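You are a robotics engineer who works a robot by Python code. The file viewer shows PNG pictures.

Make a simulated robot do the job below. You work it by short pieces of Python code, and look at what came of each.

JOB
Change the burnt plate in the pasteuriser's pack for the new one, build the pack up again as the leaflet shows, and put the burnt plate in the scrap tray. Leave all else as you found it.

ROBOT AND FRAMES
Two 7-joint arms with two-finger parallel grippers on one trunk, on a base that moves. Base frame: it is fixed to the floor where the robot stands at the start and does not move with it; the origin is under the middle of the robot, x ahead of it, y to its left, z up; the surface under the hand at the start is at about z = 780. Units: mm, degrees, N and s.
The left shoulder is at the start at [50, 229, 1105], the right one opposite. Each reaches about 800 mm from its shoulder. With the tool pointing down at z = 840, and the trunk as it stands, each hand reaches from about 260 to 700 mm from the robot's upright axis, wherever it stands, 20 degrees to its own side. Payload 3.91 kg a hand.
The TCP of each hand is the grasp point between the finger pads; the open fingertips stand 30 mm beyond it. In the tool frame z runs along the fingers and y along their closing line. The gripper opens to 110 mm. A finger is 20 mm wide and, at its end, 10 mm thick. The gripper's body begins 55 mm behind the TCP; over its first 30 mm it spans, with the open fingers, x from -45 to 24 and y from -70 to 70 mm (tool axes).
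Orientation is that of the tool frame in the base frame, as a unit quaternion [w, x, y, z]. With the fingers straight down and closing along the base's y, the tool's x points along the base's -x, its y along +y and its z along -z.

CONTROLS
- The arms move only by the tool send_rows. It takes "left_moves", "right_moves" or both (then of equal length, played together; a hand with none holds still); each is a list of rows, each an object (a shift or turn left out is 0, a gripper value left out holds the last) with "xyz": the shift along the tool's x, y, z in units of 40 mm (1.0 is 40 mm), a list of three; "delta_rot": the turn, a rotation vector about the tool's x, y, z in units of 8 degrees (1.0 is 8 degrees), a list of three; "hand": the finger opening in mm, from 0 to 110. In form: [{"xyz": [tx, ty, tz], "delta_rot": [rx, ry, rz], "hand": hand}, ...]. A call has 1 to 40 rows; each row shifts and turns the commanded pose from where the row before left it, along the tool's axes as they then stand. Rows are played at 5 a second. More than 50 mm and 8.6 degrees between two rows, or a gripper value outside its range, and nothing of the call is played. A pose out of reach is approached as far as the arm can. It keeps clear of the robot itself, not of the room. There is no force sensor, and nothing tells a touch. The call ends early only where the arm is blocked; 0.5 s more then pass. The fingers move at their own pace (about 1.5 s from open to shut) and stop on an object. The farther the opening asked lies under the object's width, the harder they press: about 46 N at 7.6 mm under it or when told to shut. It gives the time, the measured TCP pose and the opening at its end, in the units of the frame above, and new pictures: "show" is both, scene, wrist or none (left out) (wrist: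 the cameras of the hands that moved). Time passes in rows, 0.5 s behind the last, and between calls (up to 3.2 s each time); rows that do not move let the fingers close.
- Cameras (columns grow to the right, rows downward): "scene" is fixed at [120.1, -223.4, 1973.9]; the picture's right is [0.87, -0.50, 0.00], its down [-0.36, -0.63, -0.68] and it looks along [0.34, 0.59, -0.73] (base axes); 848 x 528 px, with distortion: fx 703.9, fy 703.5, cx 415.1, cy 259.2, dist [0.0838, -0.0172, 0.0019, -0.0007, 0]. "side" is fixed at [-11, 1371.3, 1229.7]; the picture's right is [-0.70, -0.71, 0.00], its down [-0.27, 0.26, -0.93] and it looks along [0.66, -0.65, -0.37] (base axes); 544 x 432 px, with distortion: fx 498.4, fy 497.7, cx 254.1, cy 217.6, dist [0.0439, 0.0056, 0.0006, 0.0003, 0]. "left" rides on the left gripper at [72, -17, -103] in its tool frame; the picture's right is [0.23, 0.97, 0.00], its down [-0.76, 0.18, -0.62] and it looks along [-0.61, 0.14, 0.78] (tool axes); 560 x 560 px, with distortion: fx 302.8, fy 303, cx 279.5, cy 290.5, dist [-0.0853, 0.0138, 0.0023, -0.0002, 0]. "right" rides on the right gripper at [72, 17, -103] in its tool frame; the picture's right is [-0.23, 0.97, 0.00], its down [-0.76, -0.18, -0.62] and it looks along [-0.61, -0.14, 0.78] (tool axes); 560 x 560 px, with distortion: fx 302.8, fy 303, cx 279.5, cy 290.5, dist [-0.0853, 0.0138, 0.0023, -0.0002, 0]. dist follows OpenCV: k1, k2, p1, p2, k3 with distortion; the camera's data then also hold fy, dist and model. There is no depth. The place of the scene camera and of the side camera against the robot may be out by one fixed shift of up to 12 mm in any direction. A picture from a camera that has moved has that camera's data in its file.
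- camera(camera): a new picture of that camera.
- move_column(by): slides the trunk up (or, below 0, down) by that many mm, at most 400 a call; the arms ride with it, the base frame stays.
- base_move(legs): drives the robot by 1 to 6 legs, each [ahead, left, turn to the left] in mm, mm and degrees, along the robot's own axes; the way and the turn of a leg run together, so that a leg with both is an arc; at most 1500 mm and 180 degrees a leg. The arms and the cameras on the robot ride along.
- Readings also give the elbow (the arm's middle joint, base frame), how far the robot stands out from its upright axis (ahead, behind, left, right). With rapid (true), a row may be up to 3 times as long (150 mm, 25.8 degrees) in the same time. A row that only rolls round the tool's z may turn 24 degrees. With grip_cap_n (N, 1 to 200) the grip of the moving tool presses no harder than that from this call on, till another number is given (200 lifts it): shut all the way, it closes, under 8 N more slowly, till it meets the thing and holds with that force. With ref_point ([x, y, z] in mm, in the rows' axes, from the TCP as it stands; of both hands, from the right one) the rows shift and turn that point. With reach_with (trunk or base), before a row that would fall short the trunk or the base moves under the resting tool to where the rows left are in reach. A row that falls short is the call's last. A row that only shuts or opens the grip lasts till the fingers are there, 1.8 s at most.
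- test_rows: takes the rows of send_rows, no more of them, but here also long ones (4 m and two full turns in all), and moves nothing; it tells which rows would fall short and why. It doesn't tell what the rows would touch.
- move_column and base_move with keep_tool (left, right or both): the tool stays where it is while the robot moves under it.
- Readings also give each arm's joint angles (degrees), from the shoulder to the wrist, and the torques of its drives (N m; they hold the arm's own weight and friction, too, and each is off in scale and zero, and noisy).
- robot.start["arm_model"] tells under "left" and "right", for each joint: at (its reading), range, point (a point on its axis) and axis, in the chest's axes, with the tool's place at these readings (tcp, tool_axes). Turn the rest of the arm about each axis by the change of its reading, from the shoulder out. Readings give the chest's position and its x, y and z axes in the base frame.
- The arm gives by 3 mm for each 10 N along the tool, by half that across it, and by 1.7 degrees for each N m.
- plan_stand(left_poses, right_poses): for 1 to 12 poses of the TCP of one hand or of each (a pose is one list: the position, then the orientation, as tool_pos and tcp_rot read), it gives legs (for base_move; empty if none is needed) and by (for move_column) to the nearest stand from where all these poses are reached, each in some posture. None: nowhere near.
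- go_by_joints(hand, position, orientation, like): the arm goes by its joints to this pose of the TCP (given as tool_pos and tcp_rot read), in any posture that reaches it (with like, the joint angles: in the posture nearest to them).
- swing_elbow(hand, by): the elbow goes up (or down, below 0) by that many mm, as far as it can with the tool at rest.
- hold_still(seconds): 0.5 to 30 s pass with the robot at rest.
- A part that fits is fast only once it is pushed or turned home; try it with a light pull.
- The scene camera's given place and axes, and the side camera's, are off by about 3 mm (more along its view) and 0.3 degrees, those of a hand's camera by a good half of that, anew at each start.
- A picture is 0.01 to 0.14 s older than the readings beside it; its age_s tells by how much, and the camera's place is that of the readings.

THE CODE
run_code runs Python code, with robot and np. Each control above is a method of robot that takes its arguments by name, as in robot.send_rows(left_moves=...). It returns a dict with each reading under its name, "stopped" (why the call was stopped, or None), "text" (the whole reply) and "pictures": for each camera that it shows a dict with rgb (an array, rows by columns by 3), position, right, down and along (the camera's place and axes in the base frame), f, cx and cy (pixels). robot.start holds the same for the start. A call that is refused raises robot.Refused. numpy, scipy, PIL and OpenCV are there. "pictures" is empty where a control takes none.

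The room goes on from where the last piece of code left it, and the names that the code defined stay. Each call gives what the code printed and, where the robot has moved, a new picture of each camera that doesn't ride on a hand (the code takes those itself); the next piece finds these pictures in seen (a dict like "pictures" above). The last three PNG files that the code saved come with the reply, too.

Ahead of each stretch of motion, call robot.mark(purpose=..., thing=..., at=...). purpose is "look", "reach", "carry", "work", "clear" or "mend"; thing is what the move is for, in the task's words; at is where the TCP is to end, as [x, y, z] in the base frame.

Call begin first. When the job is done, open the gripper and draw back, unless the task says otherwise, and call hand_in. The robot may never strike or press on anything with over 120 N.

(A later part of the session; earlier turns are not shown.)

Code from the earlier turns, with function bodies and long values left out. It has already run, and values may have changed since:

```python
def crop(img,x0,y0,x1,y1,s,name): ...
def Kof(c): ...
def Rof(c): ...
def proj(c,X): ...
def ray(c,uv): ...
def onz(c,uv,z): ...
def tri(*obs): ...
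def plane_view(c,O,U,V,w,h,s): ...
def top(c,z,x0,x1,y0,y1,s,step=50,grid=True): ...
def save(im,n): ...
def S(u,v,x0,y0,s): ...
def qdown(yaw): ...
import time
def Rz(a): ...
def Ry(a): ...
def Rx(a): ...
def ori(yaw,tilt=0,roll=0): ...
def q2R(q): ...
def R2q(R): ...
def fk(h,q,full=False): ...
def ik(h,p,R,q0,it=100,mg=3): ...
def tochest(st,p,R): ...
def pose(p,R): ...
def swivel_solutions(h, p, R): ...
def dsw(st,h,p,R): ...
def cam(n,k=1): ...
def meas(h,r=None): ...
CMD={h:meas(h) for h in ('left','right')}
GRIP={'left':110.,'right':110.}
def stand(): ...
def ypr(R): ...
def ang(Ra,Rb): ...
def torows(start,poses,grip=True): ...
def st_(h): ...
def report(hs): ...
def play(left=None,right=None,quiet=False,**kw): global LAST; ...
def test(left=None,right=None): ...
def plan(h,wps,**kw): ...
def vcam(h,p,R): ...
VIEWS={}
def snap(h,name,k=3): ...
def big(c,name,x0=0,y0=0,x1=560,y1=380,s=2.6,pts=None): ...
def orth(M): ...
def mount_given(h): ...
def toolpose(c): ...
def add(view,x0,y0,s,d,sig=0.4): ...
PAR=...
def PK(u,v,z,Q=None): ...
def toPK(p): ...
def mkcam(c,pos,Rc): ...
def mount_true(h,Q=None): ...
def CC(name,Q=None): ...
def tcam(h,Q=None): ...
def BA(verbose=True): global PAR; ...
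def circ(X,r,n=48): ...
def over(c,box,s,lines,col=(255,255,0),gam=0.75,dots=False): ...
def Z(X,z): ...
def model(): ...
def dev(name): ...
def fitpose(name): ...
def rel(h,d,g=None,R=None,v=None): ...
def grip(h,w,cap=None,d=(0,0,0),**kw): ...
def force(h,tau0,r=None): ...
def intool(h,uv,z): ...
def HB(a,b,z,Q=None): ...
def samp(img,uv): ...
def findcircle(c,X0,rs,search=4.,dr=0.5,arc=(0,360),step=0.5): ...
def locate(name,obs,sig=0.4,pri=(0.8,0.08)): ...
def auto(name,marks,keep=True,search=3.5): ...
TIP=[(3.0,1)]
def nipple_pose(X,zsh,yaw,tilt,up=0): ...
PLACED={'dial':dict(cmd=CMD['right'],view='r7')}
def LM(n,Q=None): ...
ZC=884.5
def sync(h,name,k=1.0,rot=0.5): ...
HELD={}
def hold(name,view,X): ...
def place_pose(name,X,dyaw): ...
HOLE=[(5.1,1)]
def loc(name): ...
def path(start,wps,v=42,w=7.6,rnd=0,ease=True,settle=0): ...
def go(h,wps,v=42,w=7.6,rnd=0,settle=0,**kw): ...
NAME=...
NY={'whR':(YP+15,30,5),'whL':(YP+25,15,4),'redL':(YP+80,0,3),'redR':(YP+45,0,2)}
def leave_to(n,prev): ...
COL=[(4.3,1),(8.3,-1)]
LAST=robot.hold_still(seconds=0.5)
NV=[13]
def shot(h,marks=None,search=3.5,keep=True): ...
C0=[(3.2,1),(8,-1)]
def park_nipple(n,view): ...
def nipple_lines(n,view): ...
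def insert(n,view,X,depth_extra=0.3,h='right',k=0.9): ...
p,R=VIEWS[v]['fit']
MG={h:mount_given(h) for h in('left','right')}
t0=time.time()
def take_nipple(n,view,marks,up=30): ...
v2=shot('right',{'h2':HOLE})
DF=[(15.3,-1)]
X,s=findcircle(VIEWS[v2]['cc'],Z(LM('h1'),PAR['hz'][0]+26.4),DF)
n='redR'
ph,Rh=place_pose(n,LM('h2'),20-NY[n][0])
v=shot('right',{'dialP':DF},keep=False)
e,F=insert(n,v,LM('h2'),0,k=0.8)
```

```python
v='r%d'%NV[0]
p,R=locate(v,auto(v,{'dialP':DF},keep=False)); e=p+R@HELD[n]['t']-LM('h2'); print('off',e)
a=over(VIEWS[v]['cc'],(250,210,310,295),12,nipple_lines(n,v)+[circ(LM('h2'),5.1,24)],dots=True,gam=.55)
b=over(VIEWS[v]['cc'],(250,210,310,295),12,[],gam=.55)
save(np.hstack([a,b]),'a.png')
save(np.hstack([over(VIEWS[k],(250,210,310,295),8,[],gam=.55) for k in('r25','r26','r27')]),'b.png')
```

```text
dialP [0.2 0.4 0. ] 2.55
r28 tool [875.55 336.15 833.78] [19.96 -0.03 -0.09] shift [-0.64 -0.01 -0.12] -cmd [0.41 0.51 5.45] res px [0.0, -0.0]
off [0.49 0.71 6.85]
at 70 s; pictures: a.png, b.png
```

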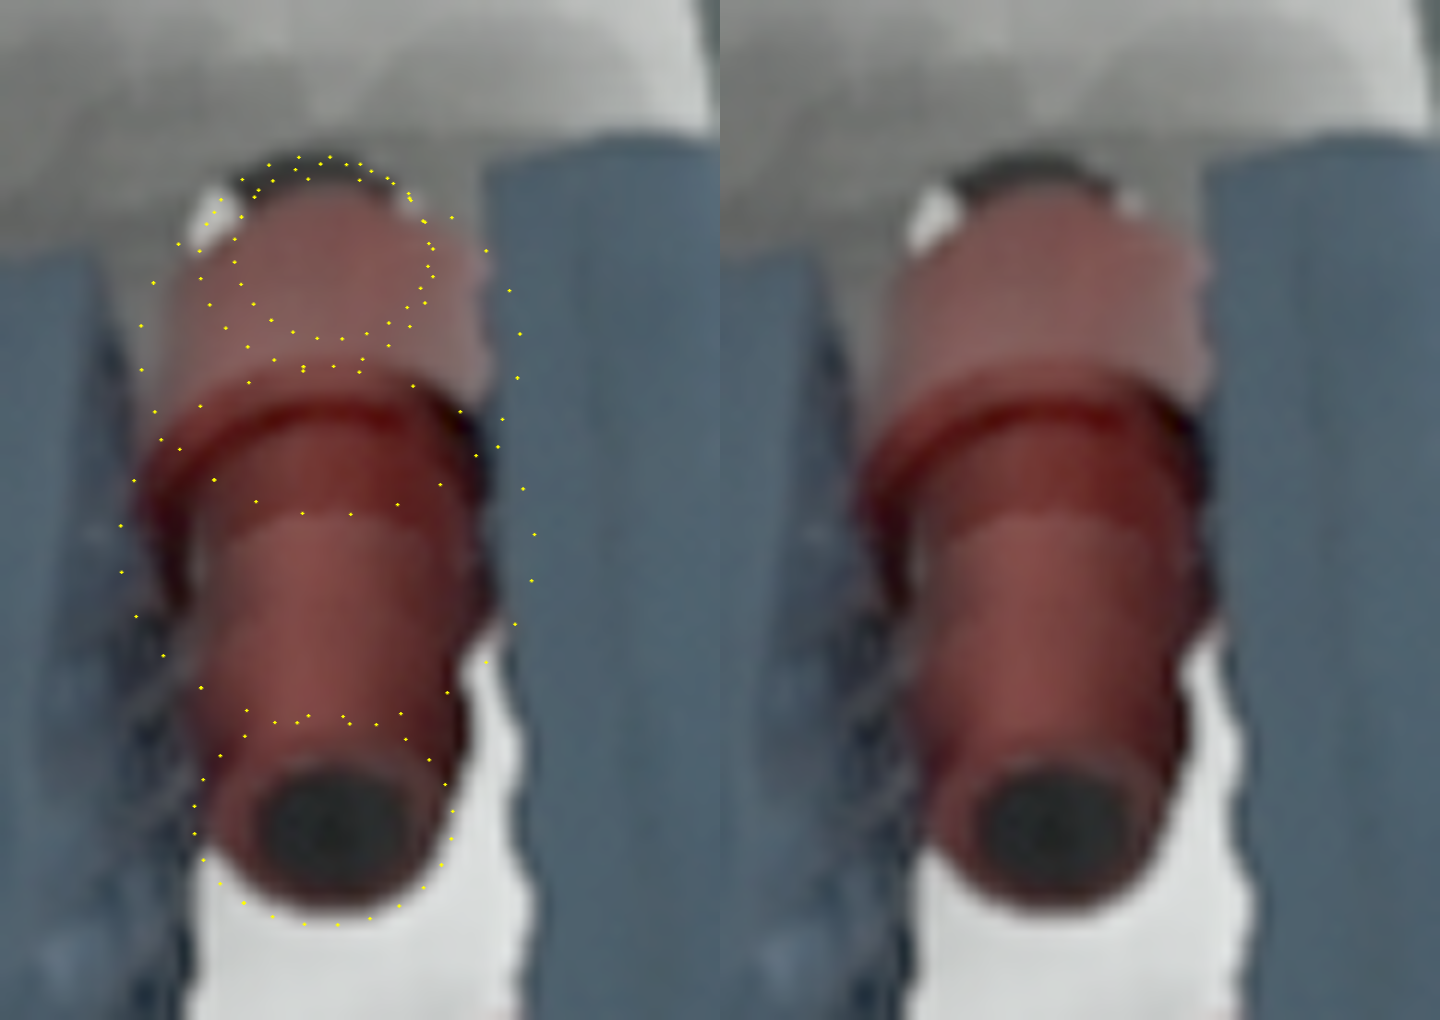

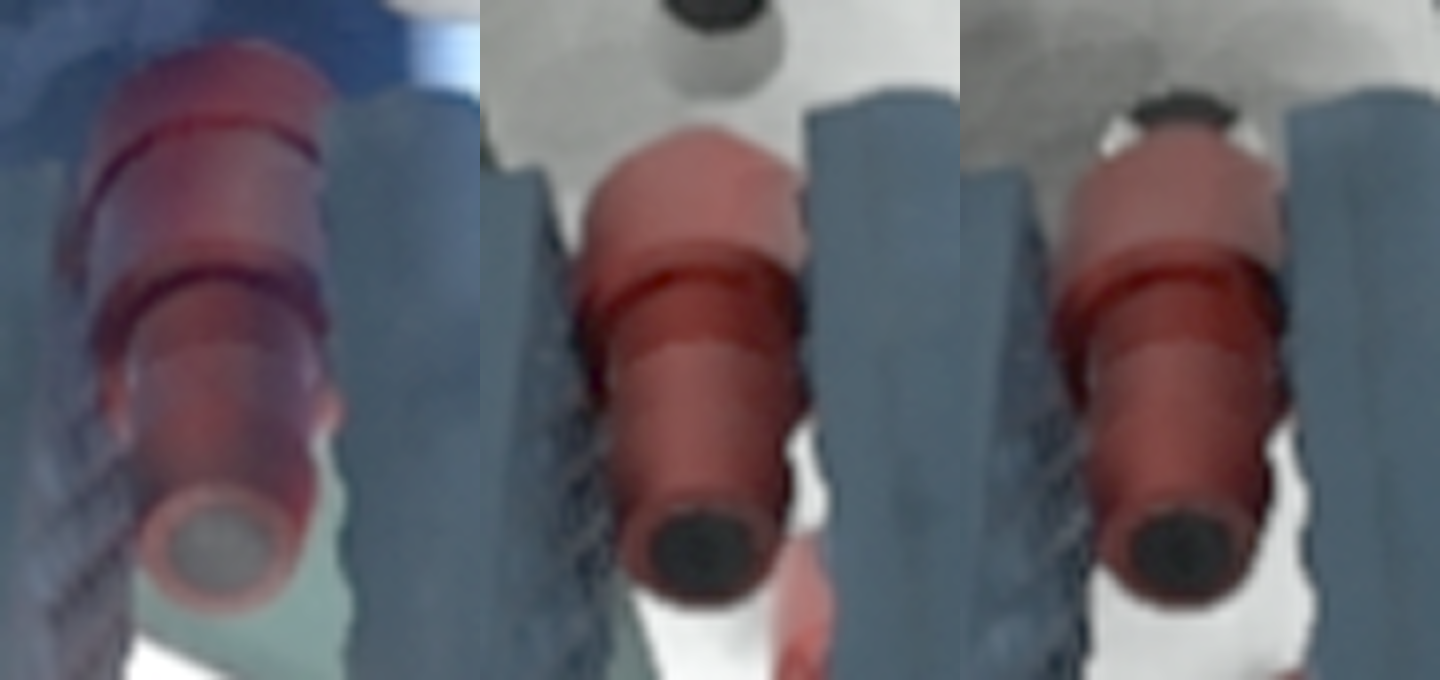

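```python
robot.mark(purpose='mend',thing=NAME[n],at=list(p-e))
go('right',[rel('right',(0,0,4.5),v=5),rel('right',(-0.9,-0.8,4.5),v=0.8),rel('right',(-0.9,-0.8,-0.8),v=3)])
v=shot('right',{'dialP':DF},keep=False); p,R=VIEWS[v]['fit']; e=p+R@HELD[n]['t']-LM('h2'); F=force('right',[19.54,0.92,7.08,1.38,0.08,0.0,-0.03]); print('off',e,F)
save(over(VIEWS[v],(190,120,400,330),3,[],gam=.8),'c.png')
```

```text
right t 71.3 pos [875.8 334.6 827.9] ypr [19.92 -0.    0.  ] err [ 1.56 -0.24  0.38] [-0.0, -0.0, -0.08] grip 14.4 
   q [79.6, 37.0, -88.6, 68.5, 84.1, -82.5, 35.8] tau [19.04, 0.46, 6.76, 0.97, 0.09, -0.09, -0.14] elb [691.1, 103.2, 1059.6]
  dialP [-1.  -0.4  0. ] 2.59
r29 tool [874.44 334.73 826.92] [19.96 -0.15  0.04] shift [-0.27  0.29 -0.08] -cmd [ 0.2 -0.1 -0.6] res px [0.0, -0.0]
off [-0.71 -0.66 -0.01] [ 0.85  0.76 -1.66]
at 71 s; pictures: scene, side, c.png
```

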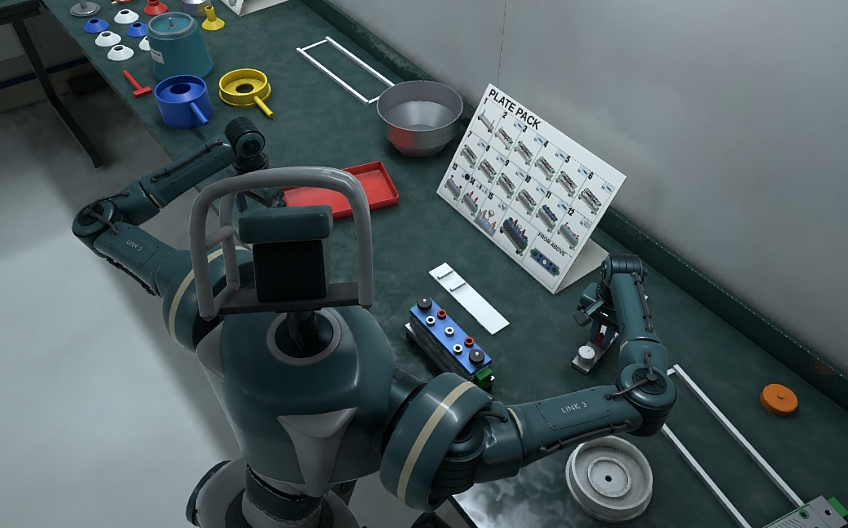

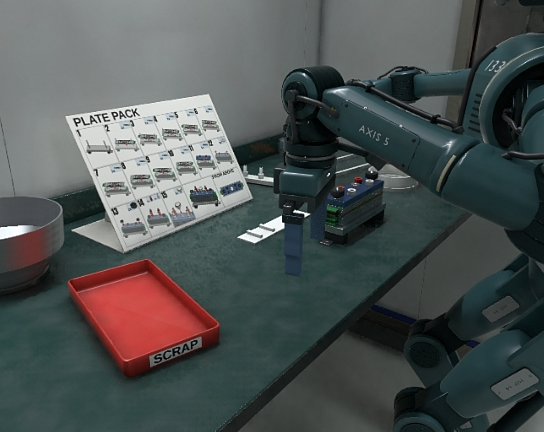

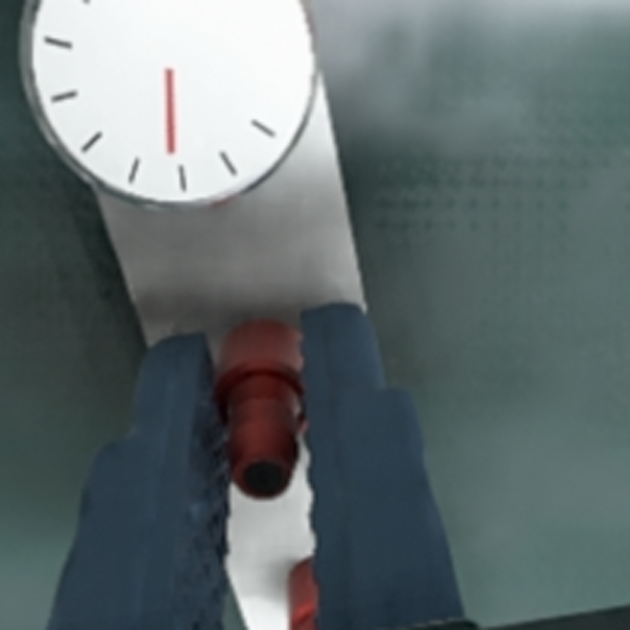

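```python
PLACED['redR']=dict(cmd=CMD['right'],fit=VIEWS[v]['fit']); sync('right',v,0.7)
SR=LM('studR'); SL=LM('studL')
Y0=-40
wps=[rel('right',(0,0,48),v=30),(Z(CMD['right'][0],935)+[-70,0,0],ori(5),36),(Z(SR,965)+[30,-5,0],ori(Y0),40),(Z(SR,942),ori(Y0),40,20)]
ps=plan('right',wps,rnd=0.8,settle=1)
tt=ps+path(ps[-1],[(Z(SR,912),ori(Y0))]+[(Z(SR,912),ori(Y0+k*25)) for k in range(1,13)],w=25,ease=False)
print(len(tt),robot.test_rows(right_moves=torows(st_('right'),tt))['text'])
robot.mark(purpose='clear',thing=NAME['redR'],at=list(CMD['right'][0]))
grip('right',25,quiet=True)
robot.mark(purpose='reach',thing='the right nut',at=list(Z(SR,912)))
go('right',wps,rnd=0.8,settle=1)
STUD=[(3.2,0)]
v=shot('right',{'colwhR':COL,'colredR':COL},keep=True)
save(over(VIEWS[v]['cc'],(60,0,460,350),3,model()[-4:]+[circ(SR,3.2,12)],dots=True),'a.png')
```

```text
28 every row is in reach
right t 75.1 pos [597.8 378.7 942.5] ypr [-39.77   0.29  -0.14] err [-0.11 -0.17  0.5 ] [-0.29, -0.14, 0.23] grip 40.1 
   q [89.1, 38.5, -84.8, 127.1, 92.1, -94.4, 152.4] tau [12.96, 0.74, 6.4, 0.09, 0.08, 0.03, -0.06] elb [694.9, 97.0, 1108.9]
  colwhR [-0.1 -1.2  0. ] 3.37
  colredR [ 0.1 -1.4  0. ] 2.47
r30 tool [598.26 377.95 942.82] [-39.78   0.2   -0.08] shift [ 0.29  0.24 -0.07] -cmd [ 0.35 -0.92  0.82] res px [-0.0, 0.2, 0.1, -0.2]
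at 75 s; pictures: scene, side, a.png
```

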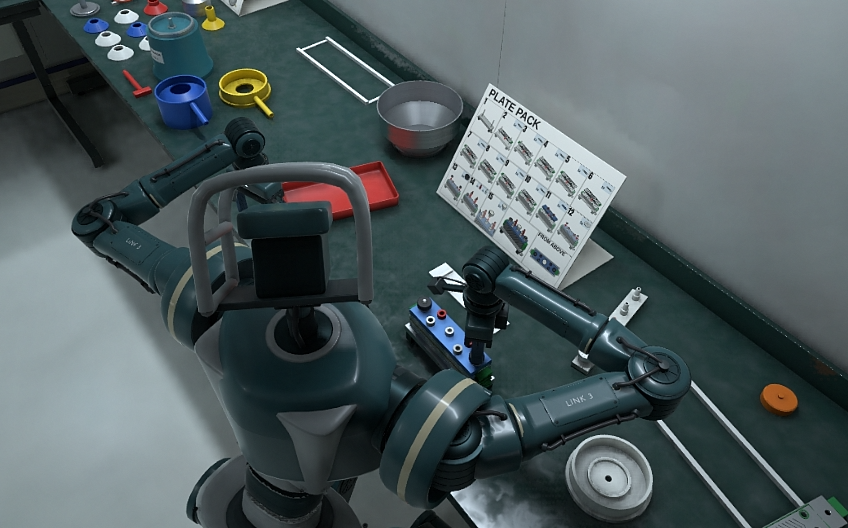

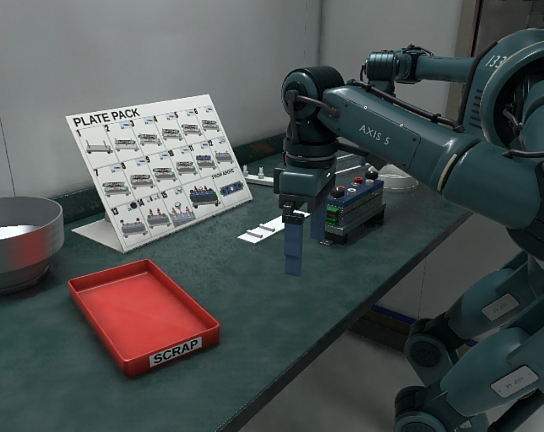

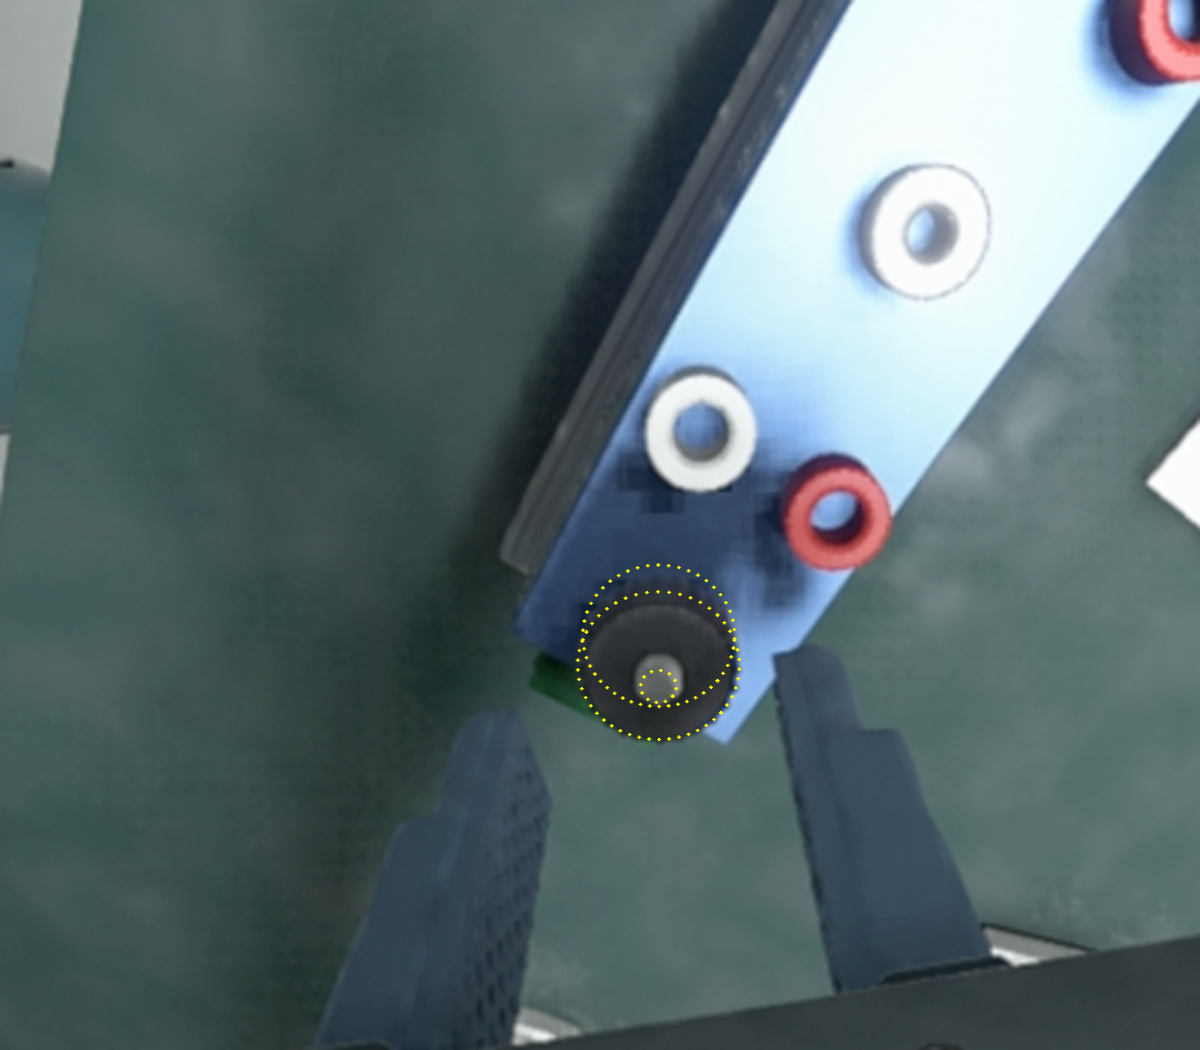

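```python
add(v,60,0,3,dict(cNR=(514,631),cFR=(726,745),studR=(658,686)),0.5); auto(v,{'col0':C0}); loc(v)
sync('right',v,0.8)
go('right',[(Z(SR,930),ori(Y0),36),(Z(SR,912),ori(Y0),36)],v=12,quiet=True)
grip('right',0,200)
va=shot('right',{'colwhR':COL,'colredR':COL,'col0':C0})
tau0=LAST['right_joint torques']
robot.mark(purpose='work',thing='the right nut',at=list(Z(SR,912)))
go('right',[(CMD['right'][0],ori(Y0+48))],w=12)
print('F',force('right',tau0))
vb=shot('right',{'colwhR':COL,'colredR':COL,'col0':C0})
save(np.hstack([over(VIEWS[k],(215,190,345,300),6,[],gam=.5) for k in(va,vb)]),'a.png')
```

```text
col0 [-0.8 -1.3  0. ] 2.62
r30 tool [598.31 377.94 942.95] [-39.86   0.17  -0.07] shift [0.34 0.23 0.06] -cmd [ 0.4  -0.93  0.95] res px [-0.2, 0.1, -0.1, -0.4, -1.5, 0.1, 0.3, -0.5, -0.1, -0.1, 1.1, 0.8]
right t 76.8 pos [597.1 381.  911. ] ypr [-40.35   0.22   0.08] err [-0.81  2.13 -1.  ] [-0.08, -0.22, -0.35] grip 28.1 
   q [85.5, 38.3, -87.7, 127.2, 86.6, -91.8, 153.0] tau [14.09, 0.97, 6.69, 0.73, -0.15, 0.35, -0.09] elb [691.4, 97.1, 1092.9]
  colwhR [-0.9 -1.9  0. ] 4.04
  colredR [-0.9 -2.1  0. ] 2.69
  col0 [-1.6 -2.3  0. ] 3.0
r31 tool [597.31 379.83 910.7 ] [-40.28   0.12   0.16] shift [0.58 0.45 0.08] -cmd [-0.6   0.96 -1.3 ] res px [-0.5, -0.1, -0.3, -0.6, 1.1, 0.5]
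right t 78.3 pos [596.9 378.9 911.6] ypr [7.8  0.14 0.34] err [-1.01  0.03 -0.4 ] [0.35, -0.09, -0.2] grip 28.1 
   q [85.2, 38.7, -87.4, 127.4, 86.5, -91.7, 104.7] tau [12.77, 0.41, 6.93, -0.21, -0.37, 0.83, -0.2] elb [694.4, 95.4, 1092.8]
F [ 0.96  4.31 -4.51]
  colwhR [ 0.5 -1.1  0. ] 3.56
  colredR [ 0.9 -1.   0. ] 3.34
  col0 [ 1.5 -1.1  0. ] 3.14
r32 tool [596.32 378.8  911.6 ] [7.92 0.24 0.23] shift [-0.76  0.48  0.07] -cmd [-1.6  -0.06 -0.4 ] res px [0.0, 0.8, -0.2, -0.0, 0.2, -1.1]
at 78 s; pictures: scene, side, a.png
```

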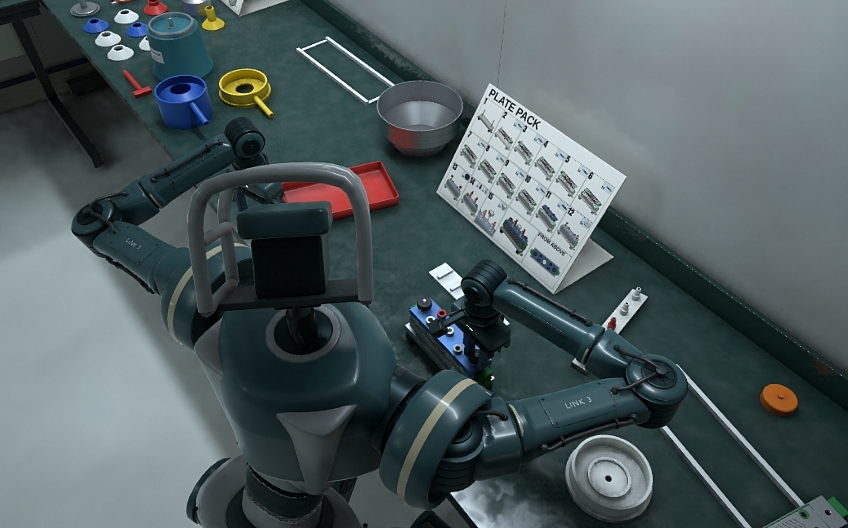

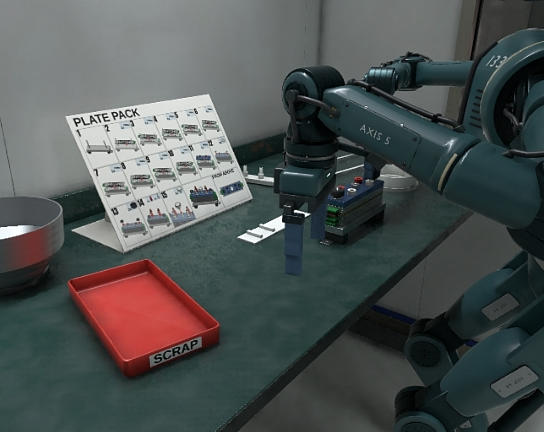

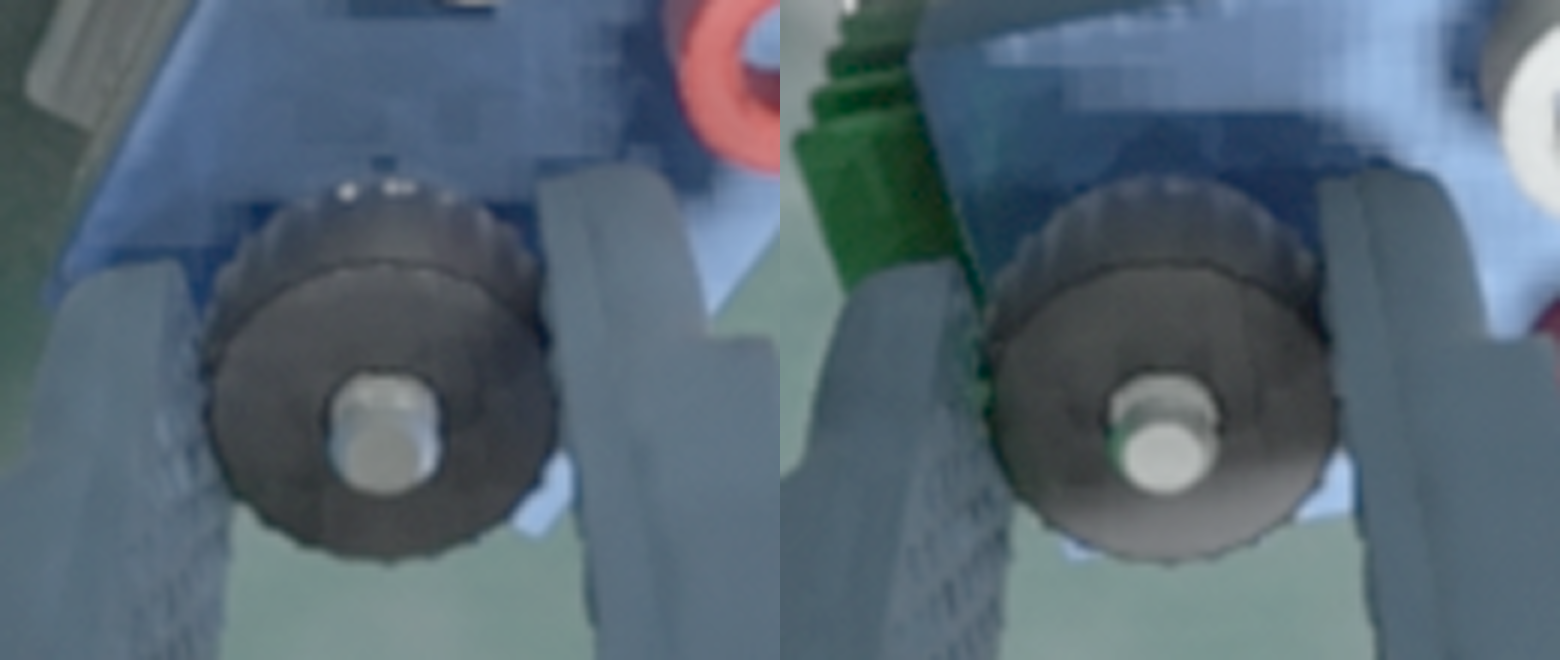

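```python
tau0=LAST['right_joint torques']
go('right',[rel('right',(0,0,6))],v=3)
print('F',force('right',tau0))
vc=shot('right',{'colwhR':COL,'colredR':COL})
save(np.hstack([over(VIEWS[k],(215,190,345,300),6,[],gam=.5) for k in(vb,vc)]),'a.png')
```

```text
right t 79.0 pos [597.  378.9 911.6] ypr [ 8.02 -0.1   0.24] err [-0.91  0.03 -6.4 ] [0.22, 0.13, 0.02] grip 28.1 
   q [85.3, 38.6, -87.3, 127.4, 86.8, -91.8, 104.4] tau [20.37, -0.43, 11.83, -0.27, -0.15, 0.22, -0.06] elb [694.4, 95.4, 1092.8]
F [ 0.59 -0.64 22.77]
  colwhR [-0.2 -0.4  0. ] 3.63
  colredR [ 0.3 -0.2  0. ] 3.33
r33 tool [596.71 378.81 911.57] [8.12 0.01 0.08] shift [ 0.05  0.2  -0.38] -cmd [-1.2  -0.05 -6.43] res px [0.2, 0.3, -0.2, -0.3]
at 79 s; pictures: scene, side, a.png
```

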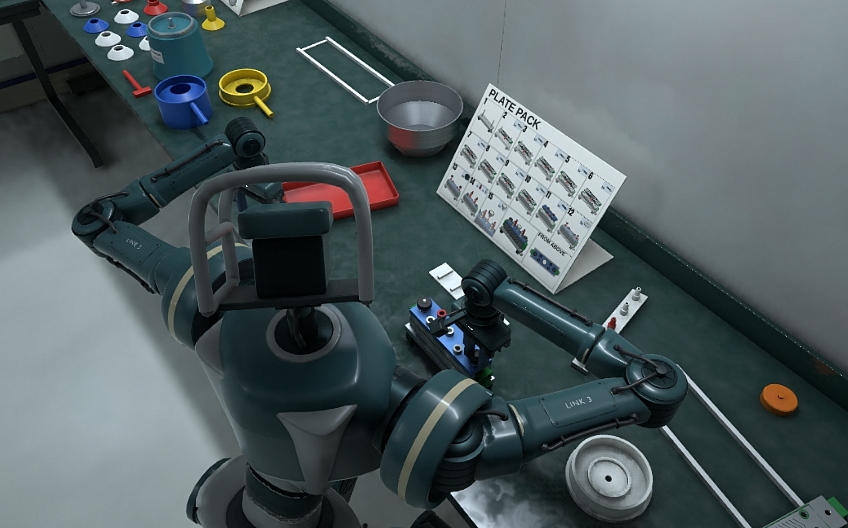

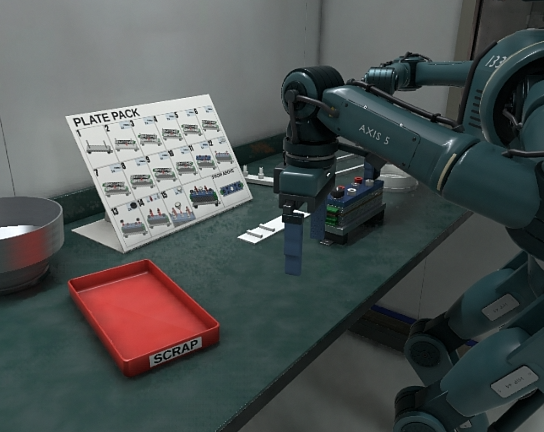

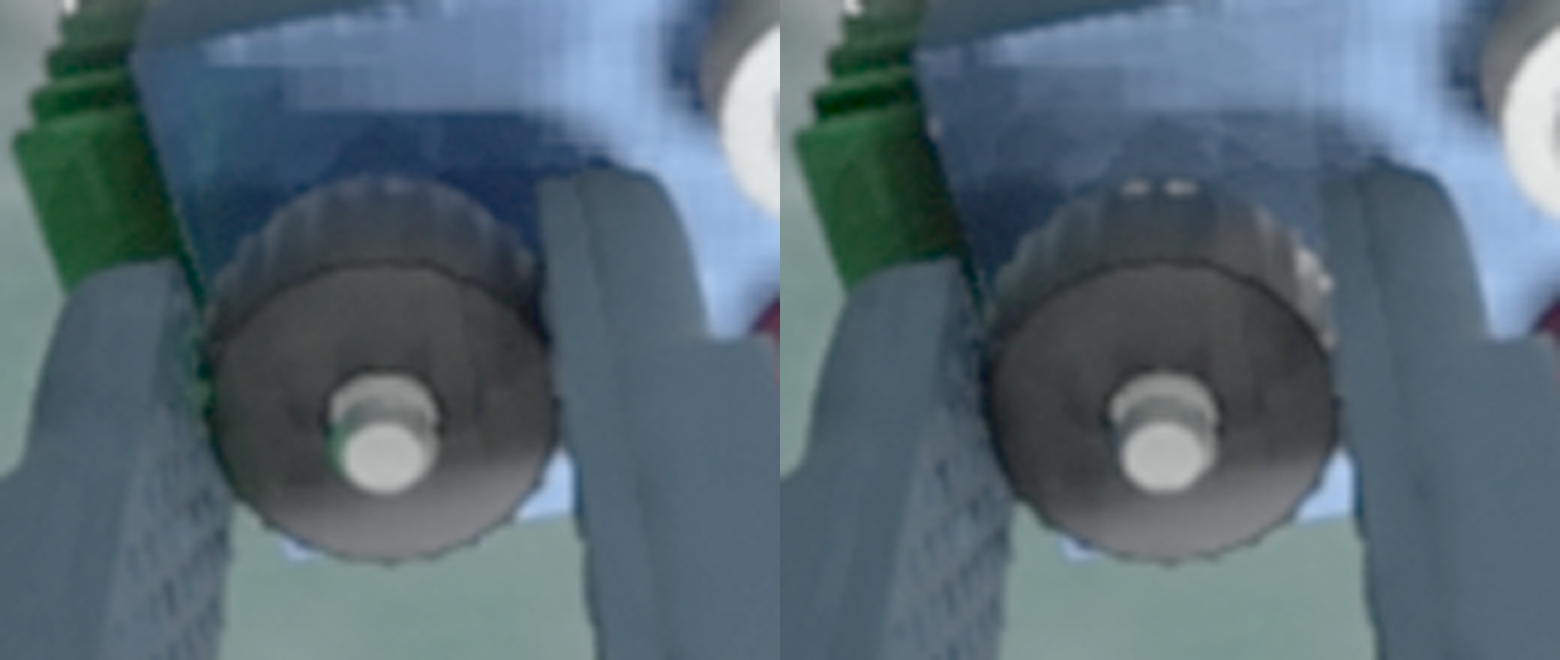

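```python
def roll(h,deg,dz=0,step=23.5,g=None,base=None,shift=(0,0,0)):
    p0,R0,g0=base or st_(h); n=int(np.ceil(abs(deg)/step+0.9)); wt=np.ones(n); wt[0]=wt[-1]=0.55; s=np.cumsum(wt)/wt.sum()
    return [(p0+np.array(shift)*t+np.array([0,0,dz*t]),Rz(deg*t)@R0,g0 if g is None else g) for t in s]
first=[(CMD['right'][0]+[0,0,-3.5],CMD['right'][1],GRIP['right'])]
play(right=first+roll('right',260,base=first[0]))
print('F',force('right',tau0))
vd=shot('right')
save(np.hstack([over(VIEWS[k],(215,190,345,300),6,[],gam=.5) for k in(vc,vd)]),'a.png')
```

```text
right t 82.0 pos [597.9 380.6 912.5] ypr [-92.11  -0.24  -0.09] err [-0.01  1.73 -2.  ] [0.24, 0.08, -0.11] grip 28.1 
   q [89.3, 38.5, -90.6, 127.1, 88.8, -89.3, -155.4] tau [14.29, -0.7, 8.31, 1.36, 0.29, 0.76, -0.1] elb [693.0, 96.9, 1104.0]
F [-4.64 -1.13  7.73]
at 82 s; pictures: scene, side, a.png
```

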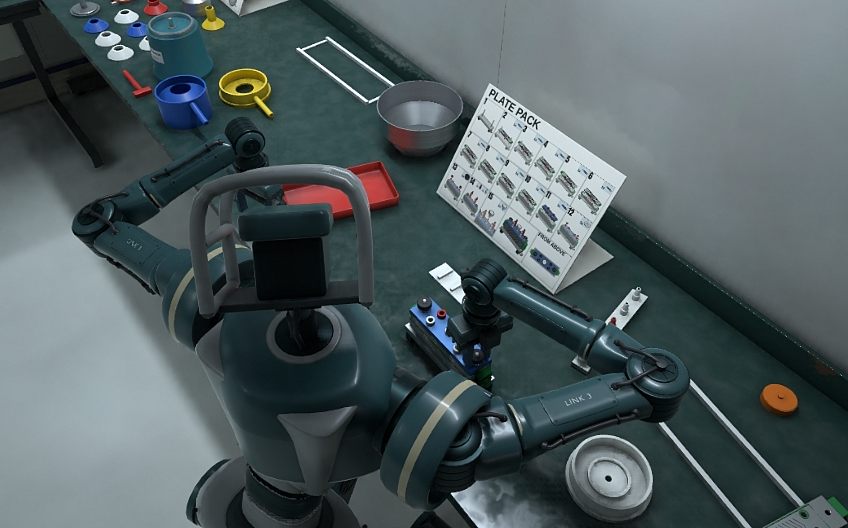

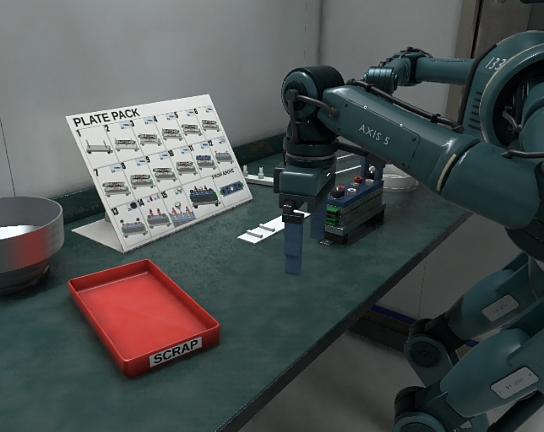

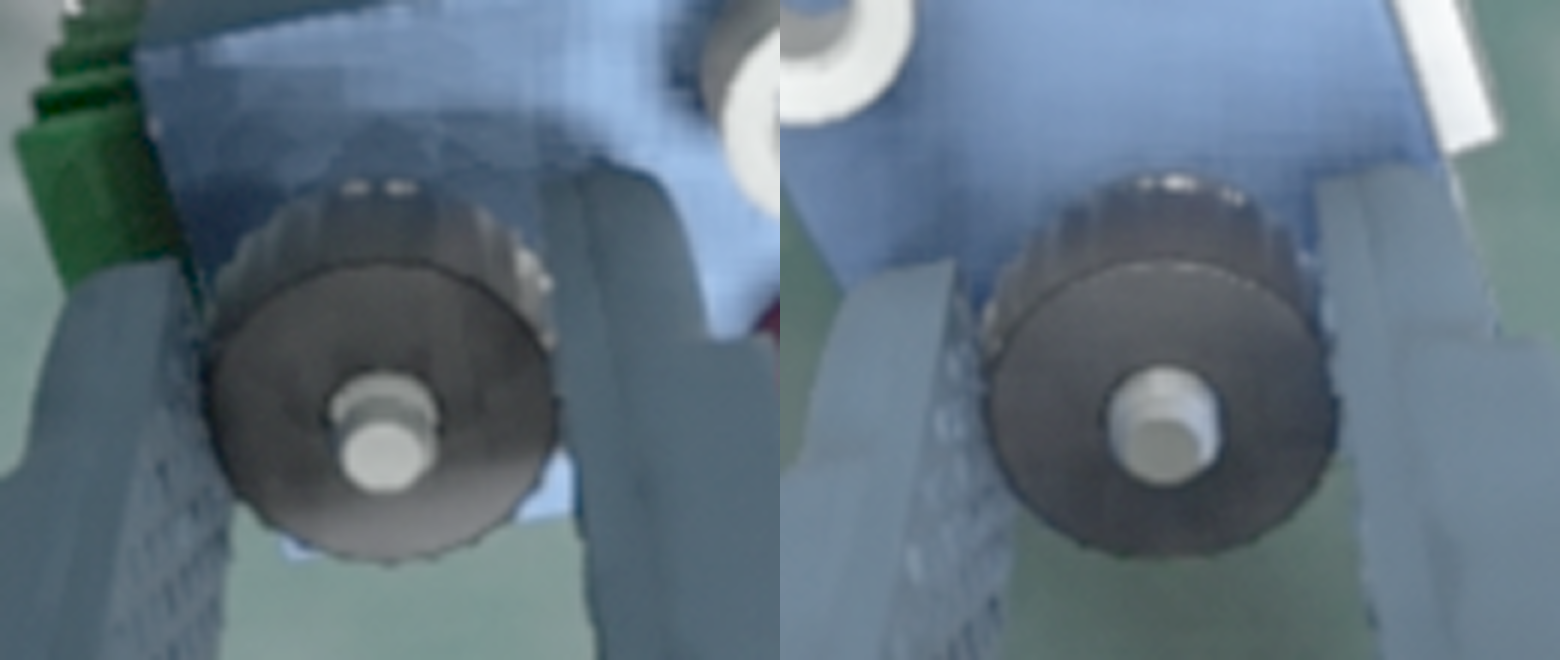

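```python
def stroke(h,back,fwd,zgrip,pull,xy=None,openw=35):
    """open, wind back, grip at zgrip, turn with a pull"""
    p0,R0,g0=st_(h); xy=p0[:2] if xy is None else xy
    ps=[(p0,R0,openw),(np.array([xy[0],xy[1],zgrip]),R0,openw)]
    ps+=roll(h,back,base=ps[-1]); ps+=[(ps[-1][0],ps[-1][1],0.)]
    ps+=[(ps[-1][0]+[0,0,pull],ps[-1][1],0.)]
    ps+=roll(h,fwd,base=ps[-1])
    return ps
TAU_FREE=np.array([13.9,0.5,6.7,0.4,0,0,-0.05])
def studpx(v):
    c=VIEWS[v]; g=np.sqrt(c['rgb'][250:280,266:294].astype(float).mean(2)); return over(c,(245,215,315,290),5,[],gam=.55)
ims=[studpx(vd)]; TURN=308; zg=913.2; back=-320
for k in range(2):
    play(right=stroke('right',back,330,zg,3.2)); TURN+=330; back=-330
    F=force('right',TAU_FREE); v=shot('right'); ims.append(studpx(v)); print('turned',TURN,'F',F,'z',LAST['right_tool_pos'][2],toolpose(VIEWS[v])[0][2],'cmd',CMD['right'][0][2]); zg+=1.2
    if F[2]<2.0: break
save(np.hstack(ims),'a.png')
```

```text
right t 90.0 pos [597.4 379.5 911.9] ypr [-82.3    0.06  -0.25] err [-0.51  0.63 -4.5 ] [-0.1, 0.24, -0.3] grip 28.1 
   q [87.0, 38.6, -89.9, 127.0, 87.2, -90.1, -165.4] tau [17.4, 0.52, 9.8, 0.23, -0.37, 0.47, -0.08] elb [690.9, 96.0, 1103.9]
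turned 638 F [ 1.17  1.46 10.71] z 911.9 912.1327788914723 cmd 916.4000000000001
right t 98.0 pos [597.7 381.4 914.9] ypr [-82.13  -0.32   0.02] err [-0.21  2.53 -2.7 ] [0.32, 0.02, -0.13] grip 28.7 
   q [85.2, 38.5, -88.3, 127.0, 86.1, -91.0, -165.5] tau [15.6, 1.04, 7.92, 1.72, 0.22, -0.52, -0.1] elb [691.7, 97.3, 1097.8]
turned 968 F [-1.76 -4.36  8.22] z 914.9 914.5144575238006 cmd 917.6000000000001
at 98 s; pictures: scene, side, a.png
```

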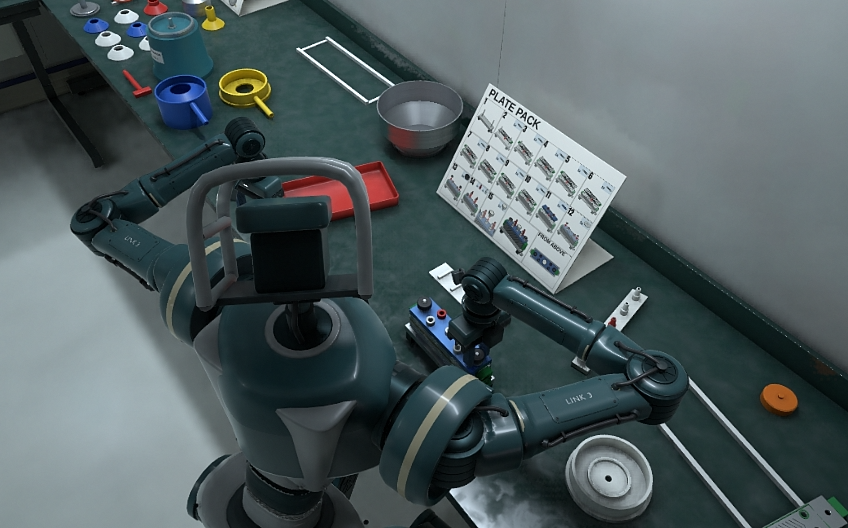

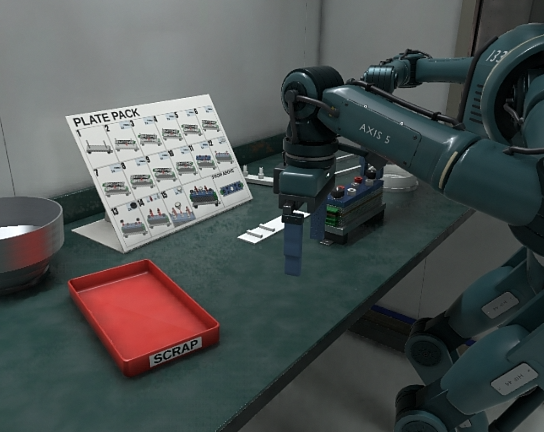

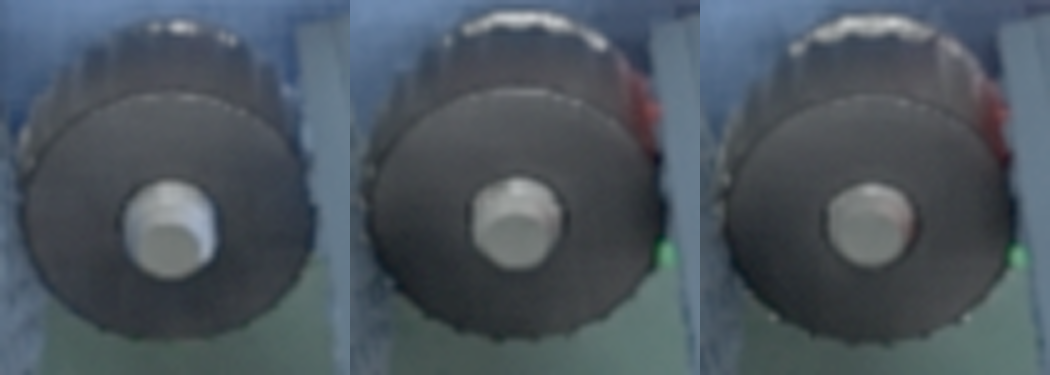

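```python
ims=[studpx(v)]
for k in range(3):
    play(right=stroke('right',-330,330,zg,3.2)); TURN+=330
    F=force('right',TAU_FREE); v=shot('right'); ims.append(studpx(v)); print('turned',TURN,'F',F,'z',LAST['right_tool_pos'][2],toolpose(VIEWS[v])[0][2],'cmd',CMD['right'][0][2]); zg+=1.15
    if F[2]<4.0: break
save(np.hstack(ims),'a.png')
```

```text
right t 106.0 pos [597.2 380.1 916.5] ypr [-82.05  -0.32   0.02] err [-0.71  1.23 -2.3 ] [0.32, 0.02, -0.05] grip 28.7 
   q [84.9, 38.5, -87.2, 127.0, 86.5, -91.9, -165.7] tau [16.23, 1.78, 8.8, -0.24, -0.17, -0.56, -0.06] elb [691.5, 93.2, 1094.9]
turned 1298 F [ 3.05 -2.31  7.66] z 916.5 915.6120758597671 cmd 918.8000000000002
right t 114.2 pos [598.7 379.4 919.7] ypr [-82.14  -0.26  -0.23] err [ 0.79  0.53 -0.25] [0.23, 0.26, -0.13] grip 28.7 
   q [82.3, 38.4, -85.7, 126.6, 85.0, -93.0, -166.1] tau [13.84, 0.81, 7.21, 0.13, -0.41, 0.07, -0.13] elb [693.2, 92.8, 1095.7]
turned 1628 F [ 1.19  0.64 -0.09] z 919.7 918.6236807976599 cmd 919.9500000000002
at 114 s; pictures: scene, side, a.png
```

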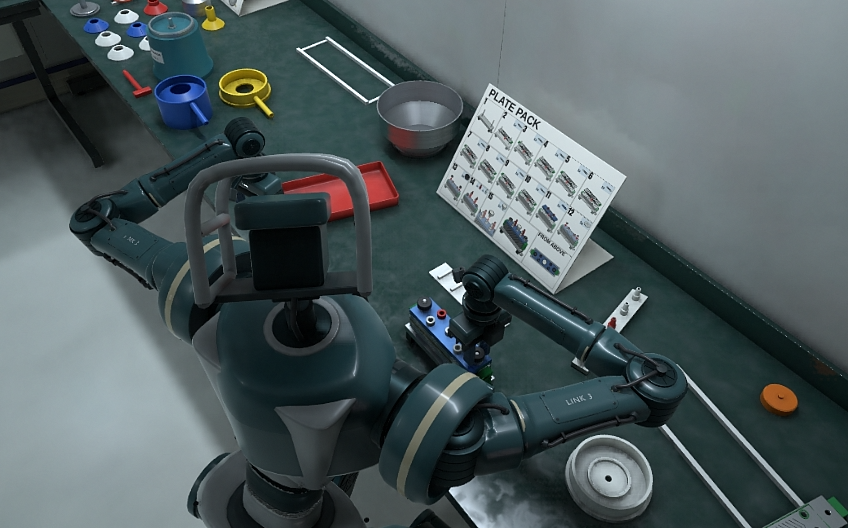

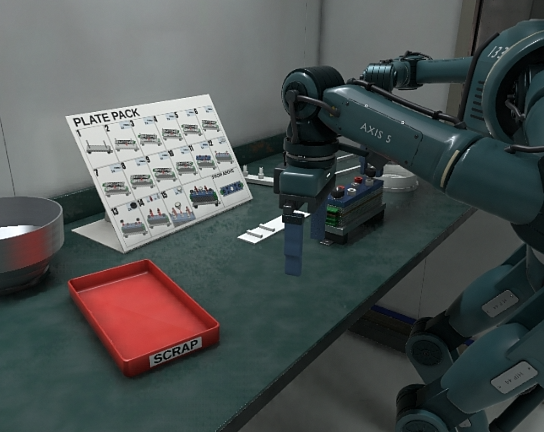

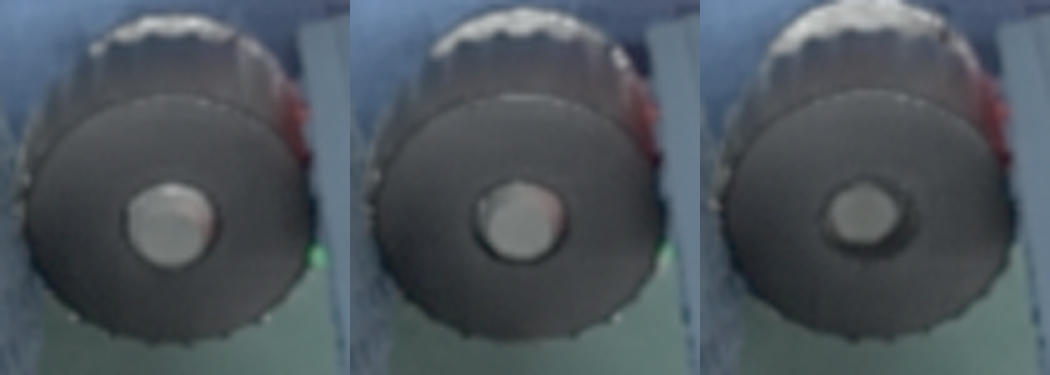

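```python
c0=CC('r0')
for nm,uv in dict(r1a=(1184,617),r1b=(1208,619),r1c=(1163,743),r2a=(1334,632),r2b=(1358,634),r2c=(1305,757)).items(): print(nm,onz(c0,S(*uv,0,0,3.6),785.5))
print(tri((CC('scene'),S(352,222,380,240,6)),(CC('side'),S(250,572,220,140,6))),tri((CC('scene'),S(428,297,380,240,6)),(CC('side'),S(322,534,220,140,6))))
A=(LM('sNR')+LM('sFR'))/2; B=(LM('sNL')+LM('sFL'))/2; print(A,B,np.linalg.norm(B-A))
def ST(d,z): return Z(A+(B-A)/np.linalg.norm(B-A)*d,z)
for d in(25,75,120,148,196): print(d,ST(d,0),dsw(stand(),'right',ST(d,818),ori(0)))
NRp=ST(25,816.2)
wps=[rel('right',(0,0,8),v=4),rel('right',(0,0,30),v=12),(Z(NRp,925)+[-45,-40,0],ori(250)),(NRp+[0,0,50],ori(215)),(NRp+[0,0,6],ori(215),None,20)]
test(right=plan('right',wps,rnd=0.8))
```

```text
r1a [692.48 609.97 785.5 ]
r1b [691.63 617.03 785.5 ]
r1c [731.51 614.41 785.5 ]
r2a [687.63 654.79 785.5 ]
r2b [686.69 662.03 785.5 ]
r2c [727.04 659.81 785.5 ]
(array([686.71, 657.1 , 789.96]), [0.1, 0.1]) (array([692.46, 612.2 , 789.56]), [0.4, 0.4])
[728.22 470.54 783.67] [702.49 689.94 782.76] 220.90757734489785
25 [725.31 495.37   0.  ] 493.82357800531855
75 [719.49 545.03   0.  ] 525.6523915715411
120 [714.25 589.72   0.  ] 556.5871042907264
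148 [710.99 617.53   0.  ] 576.770668272719
196 [705.4 665.2   0. ] 612.8025536216595
right 16 every row is in reach
at 114 s; pictures: scene, side
```

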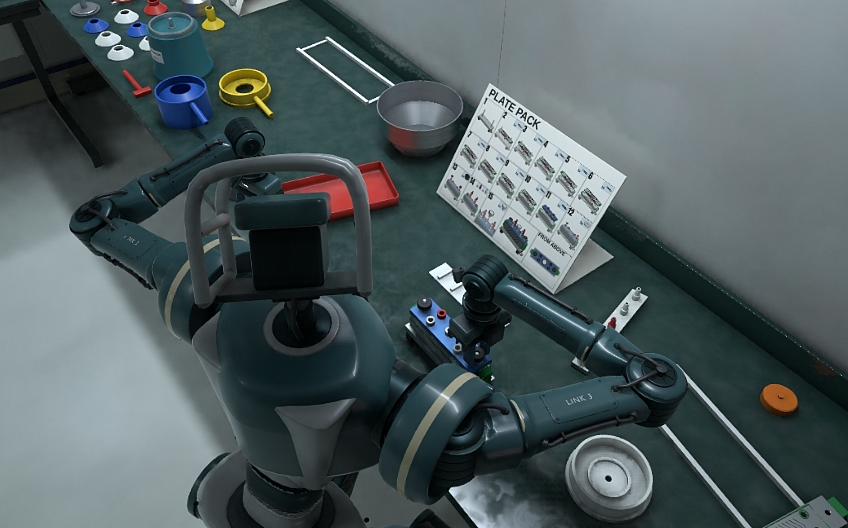

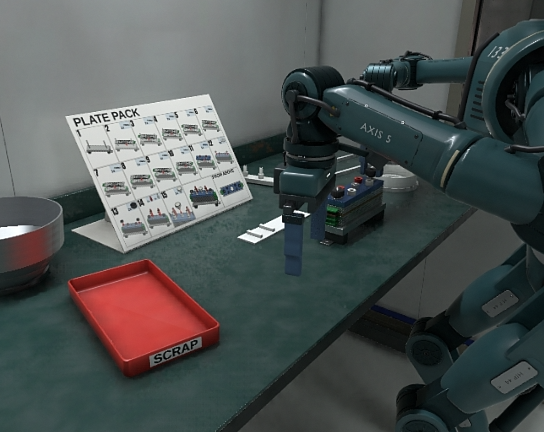

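```python
NRp=ST(20,816.2)
robot.mark(purpose='carry',thing='the right nut',at=list(NRp))
go('right',[rel('right',(0,0,6))],v=4); F=force('right',TAU_FREE); print(F)
assert F[2]<8
go('right',[rel('right',(0,0,24),v=10),(Z(NRp,925)+[-45,-40,0],ori(250)),(NRp+[0,0,50],ori(215)),(NRp+[0,0,6],ori(215),None,20)],rnd=0.8)
v=shot('right'); dev(v)
save(over(CC(v),(100,60,500,350),3,[np.array([LM(n)]) for n in('sNR','sFR','sNL','sFL')],gam=.9),'a.png')
```

```text
right t 114.9 pos [598.3 379.7 925.9] ypr [-82.46  -0.31   0.18] err [ 0.39  0.83 -0.05] [0.33, -0.14, -0.46] grip 28.7 
   q [82.9, 38.5, -85.0, 127.1, 85.7, -93.5, -165.5] tau [14.19, 0.03, 6.81, 1.16, 0.08, -0.08, -0.08] elb [691.7, 94.9, 1093.3]
[-1.87 -0.56  1.89]
right t 118.3 pos [726.8 492.3 820.2] ypr [-145.2   -0.     0. ] err [ 0.9  1.9 -2. ] [0.0, 0.0, -0.2] grip 28.7 
   q [73.8, 18.7, -88.0, 79.7, 75.5, -84.2, -129.3] tau [18.45, 0.73, 6.99, 2.5, 0.13, -0.04, -0.09] elb [685.5, 193.4, 1045.3]
r39 campose [725.91 488.63 819.8 ] -cmd [ 0.01 -1.77 -2.4 ] [-0.07  0.21 -0.19] | read-campose [0.89 3.67 0.4 ] [ 0.07 -0.21 -0.01]
at 118 s; pictures: scene, side, a.png
```

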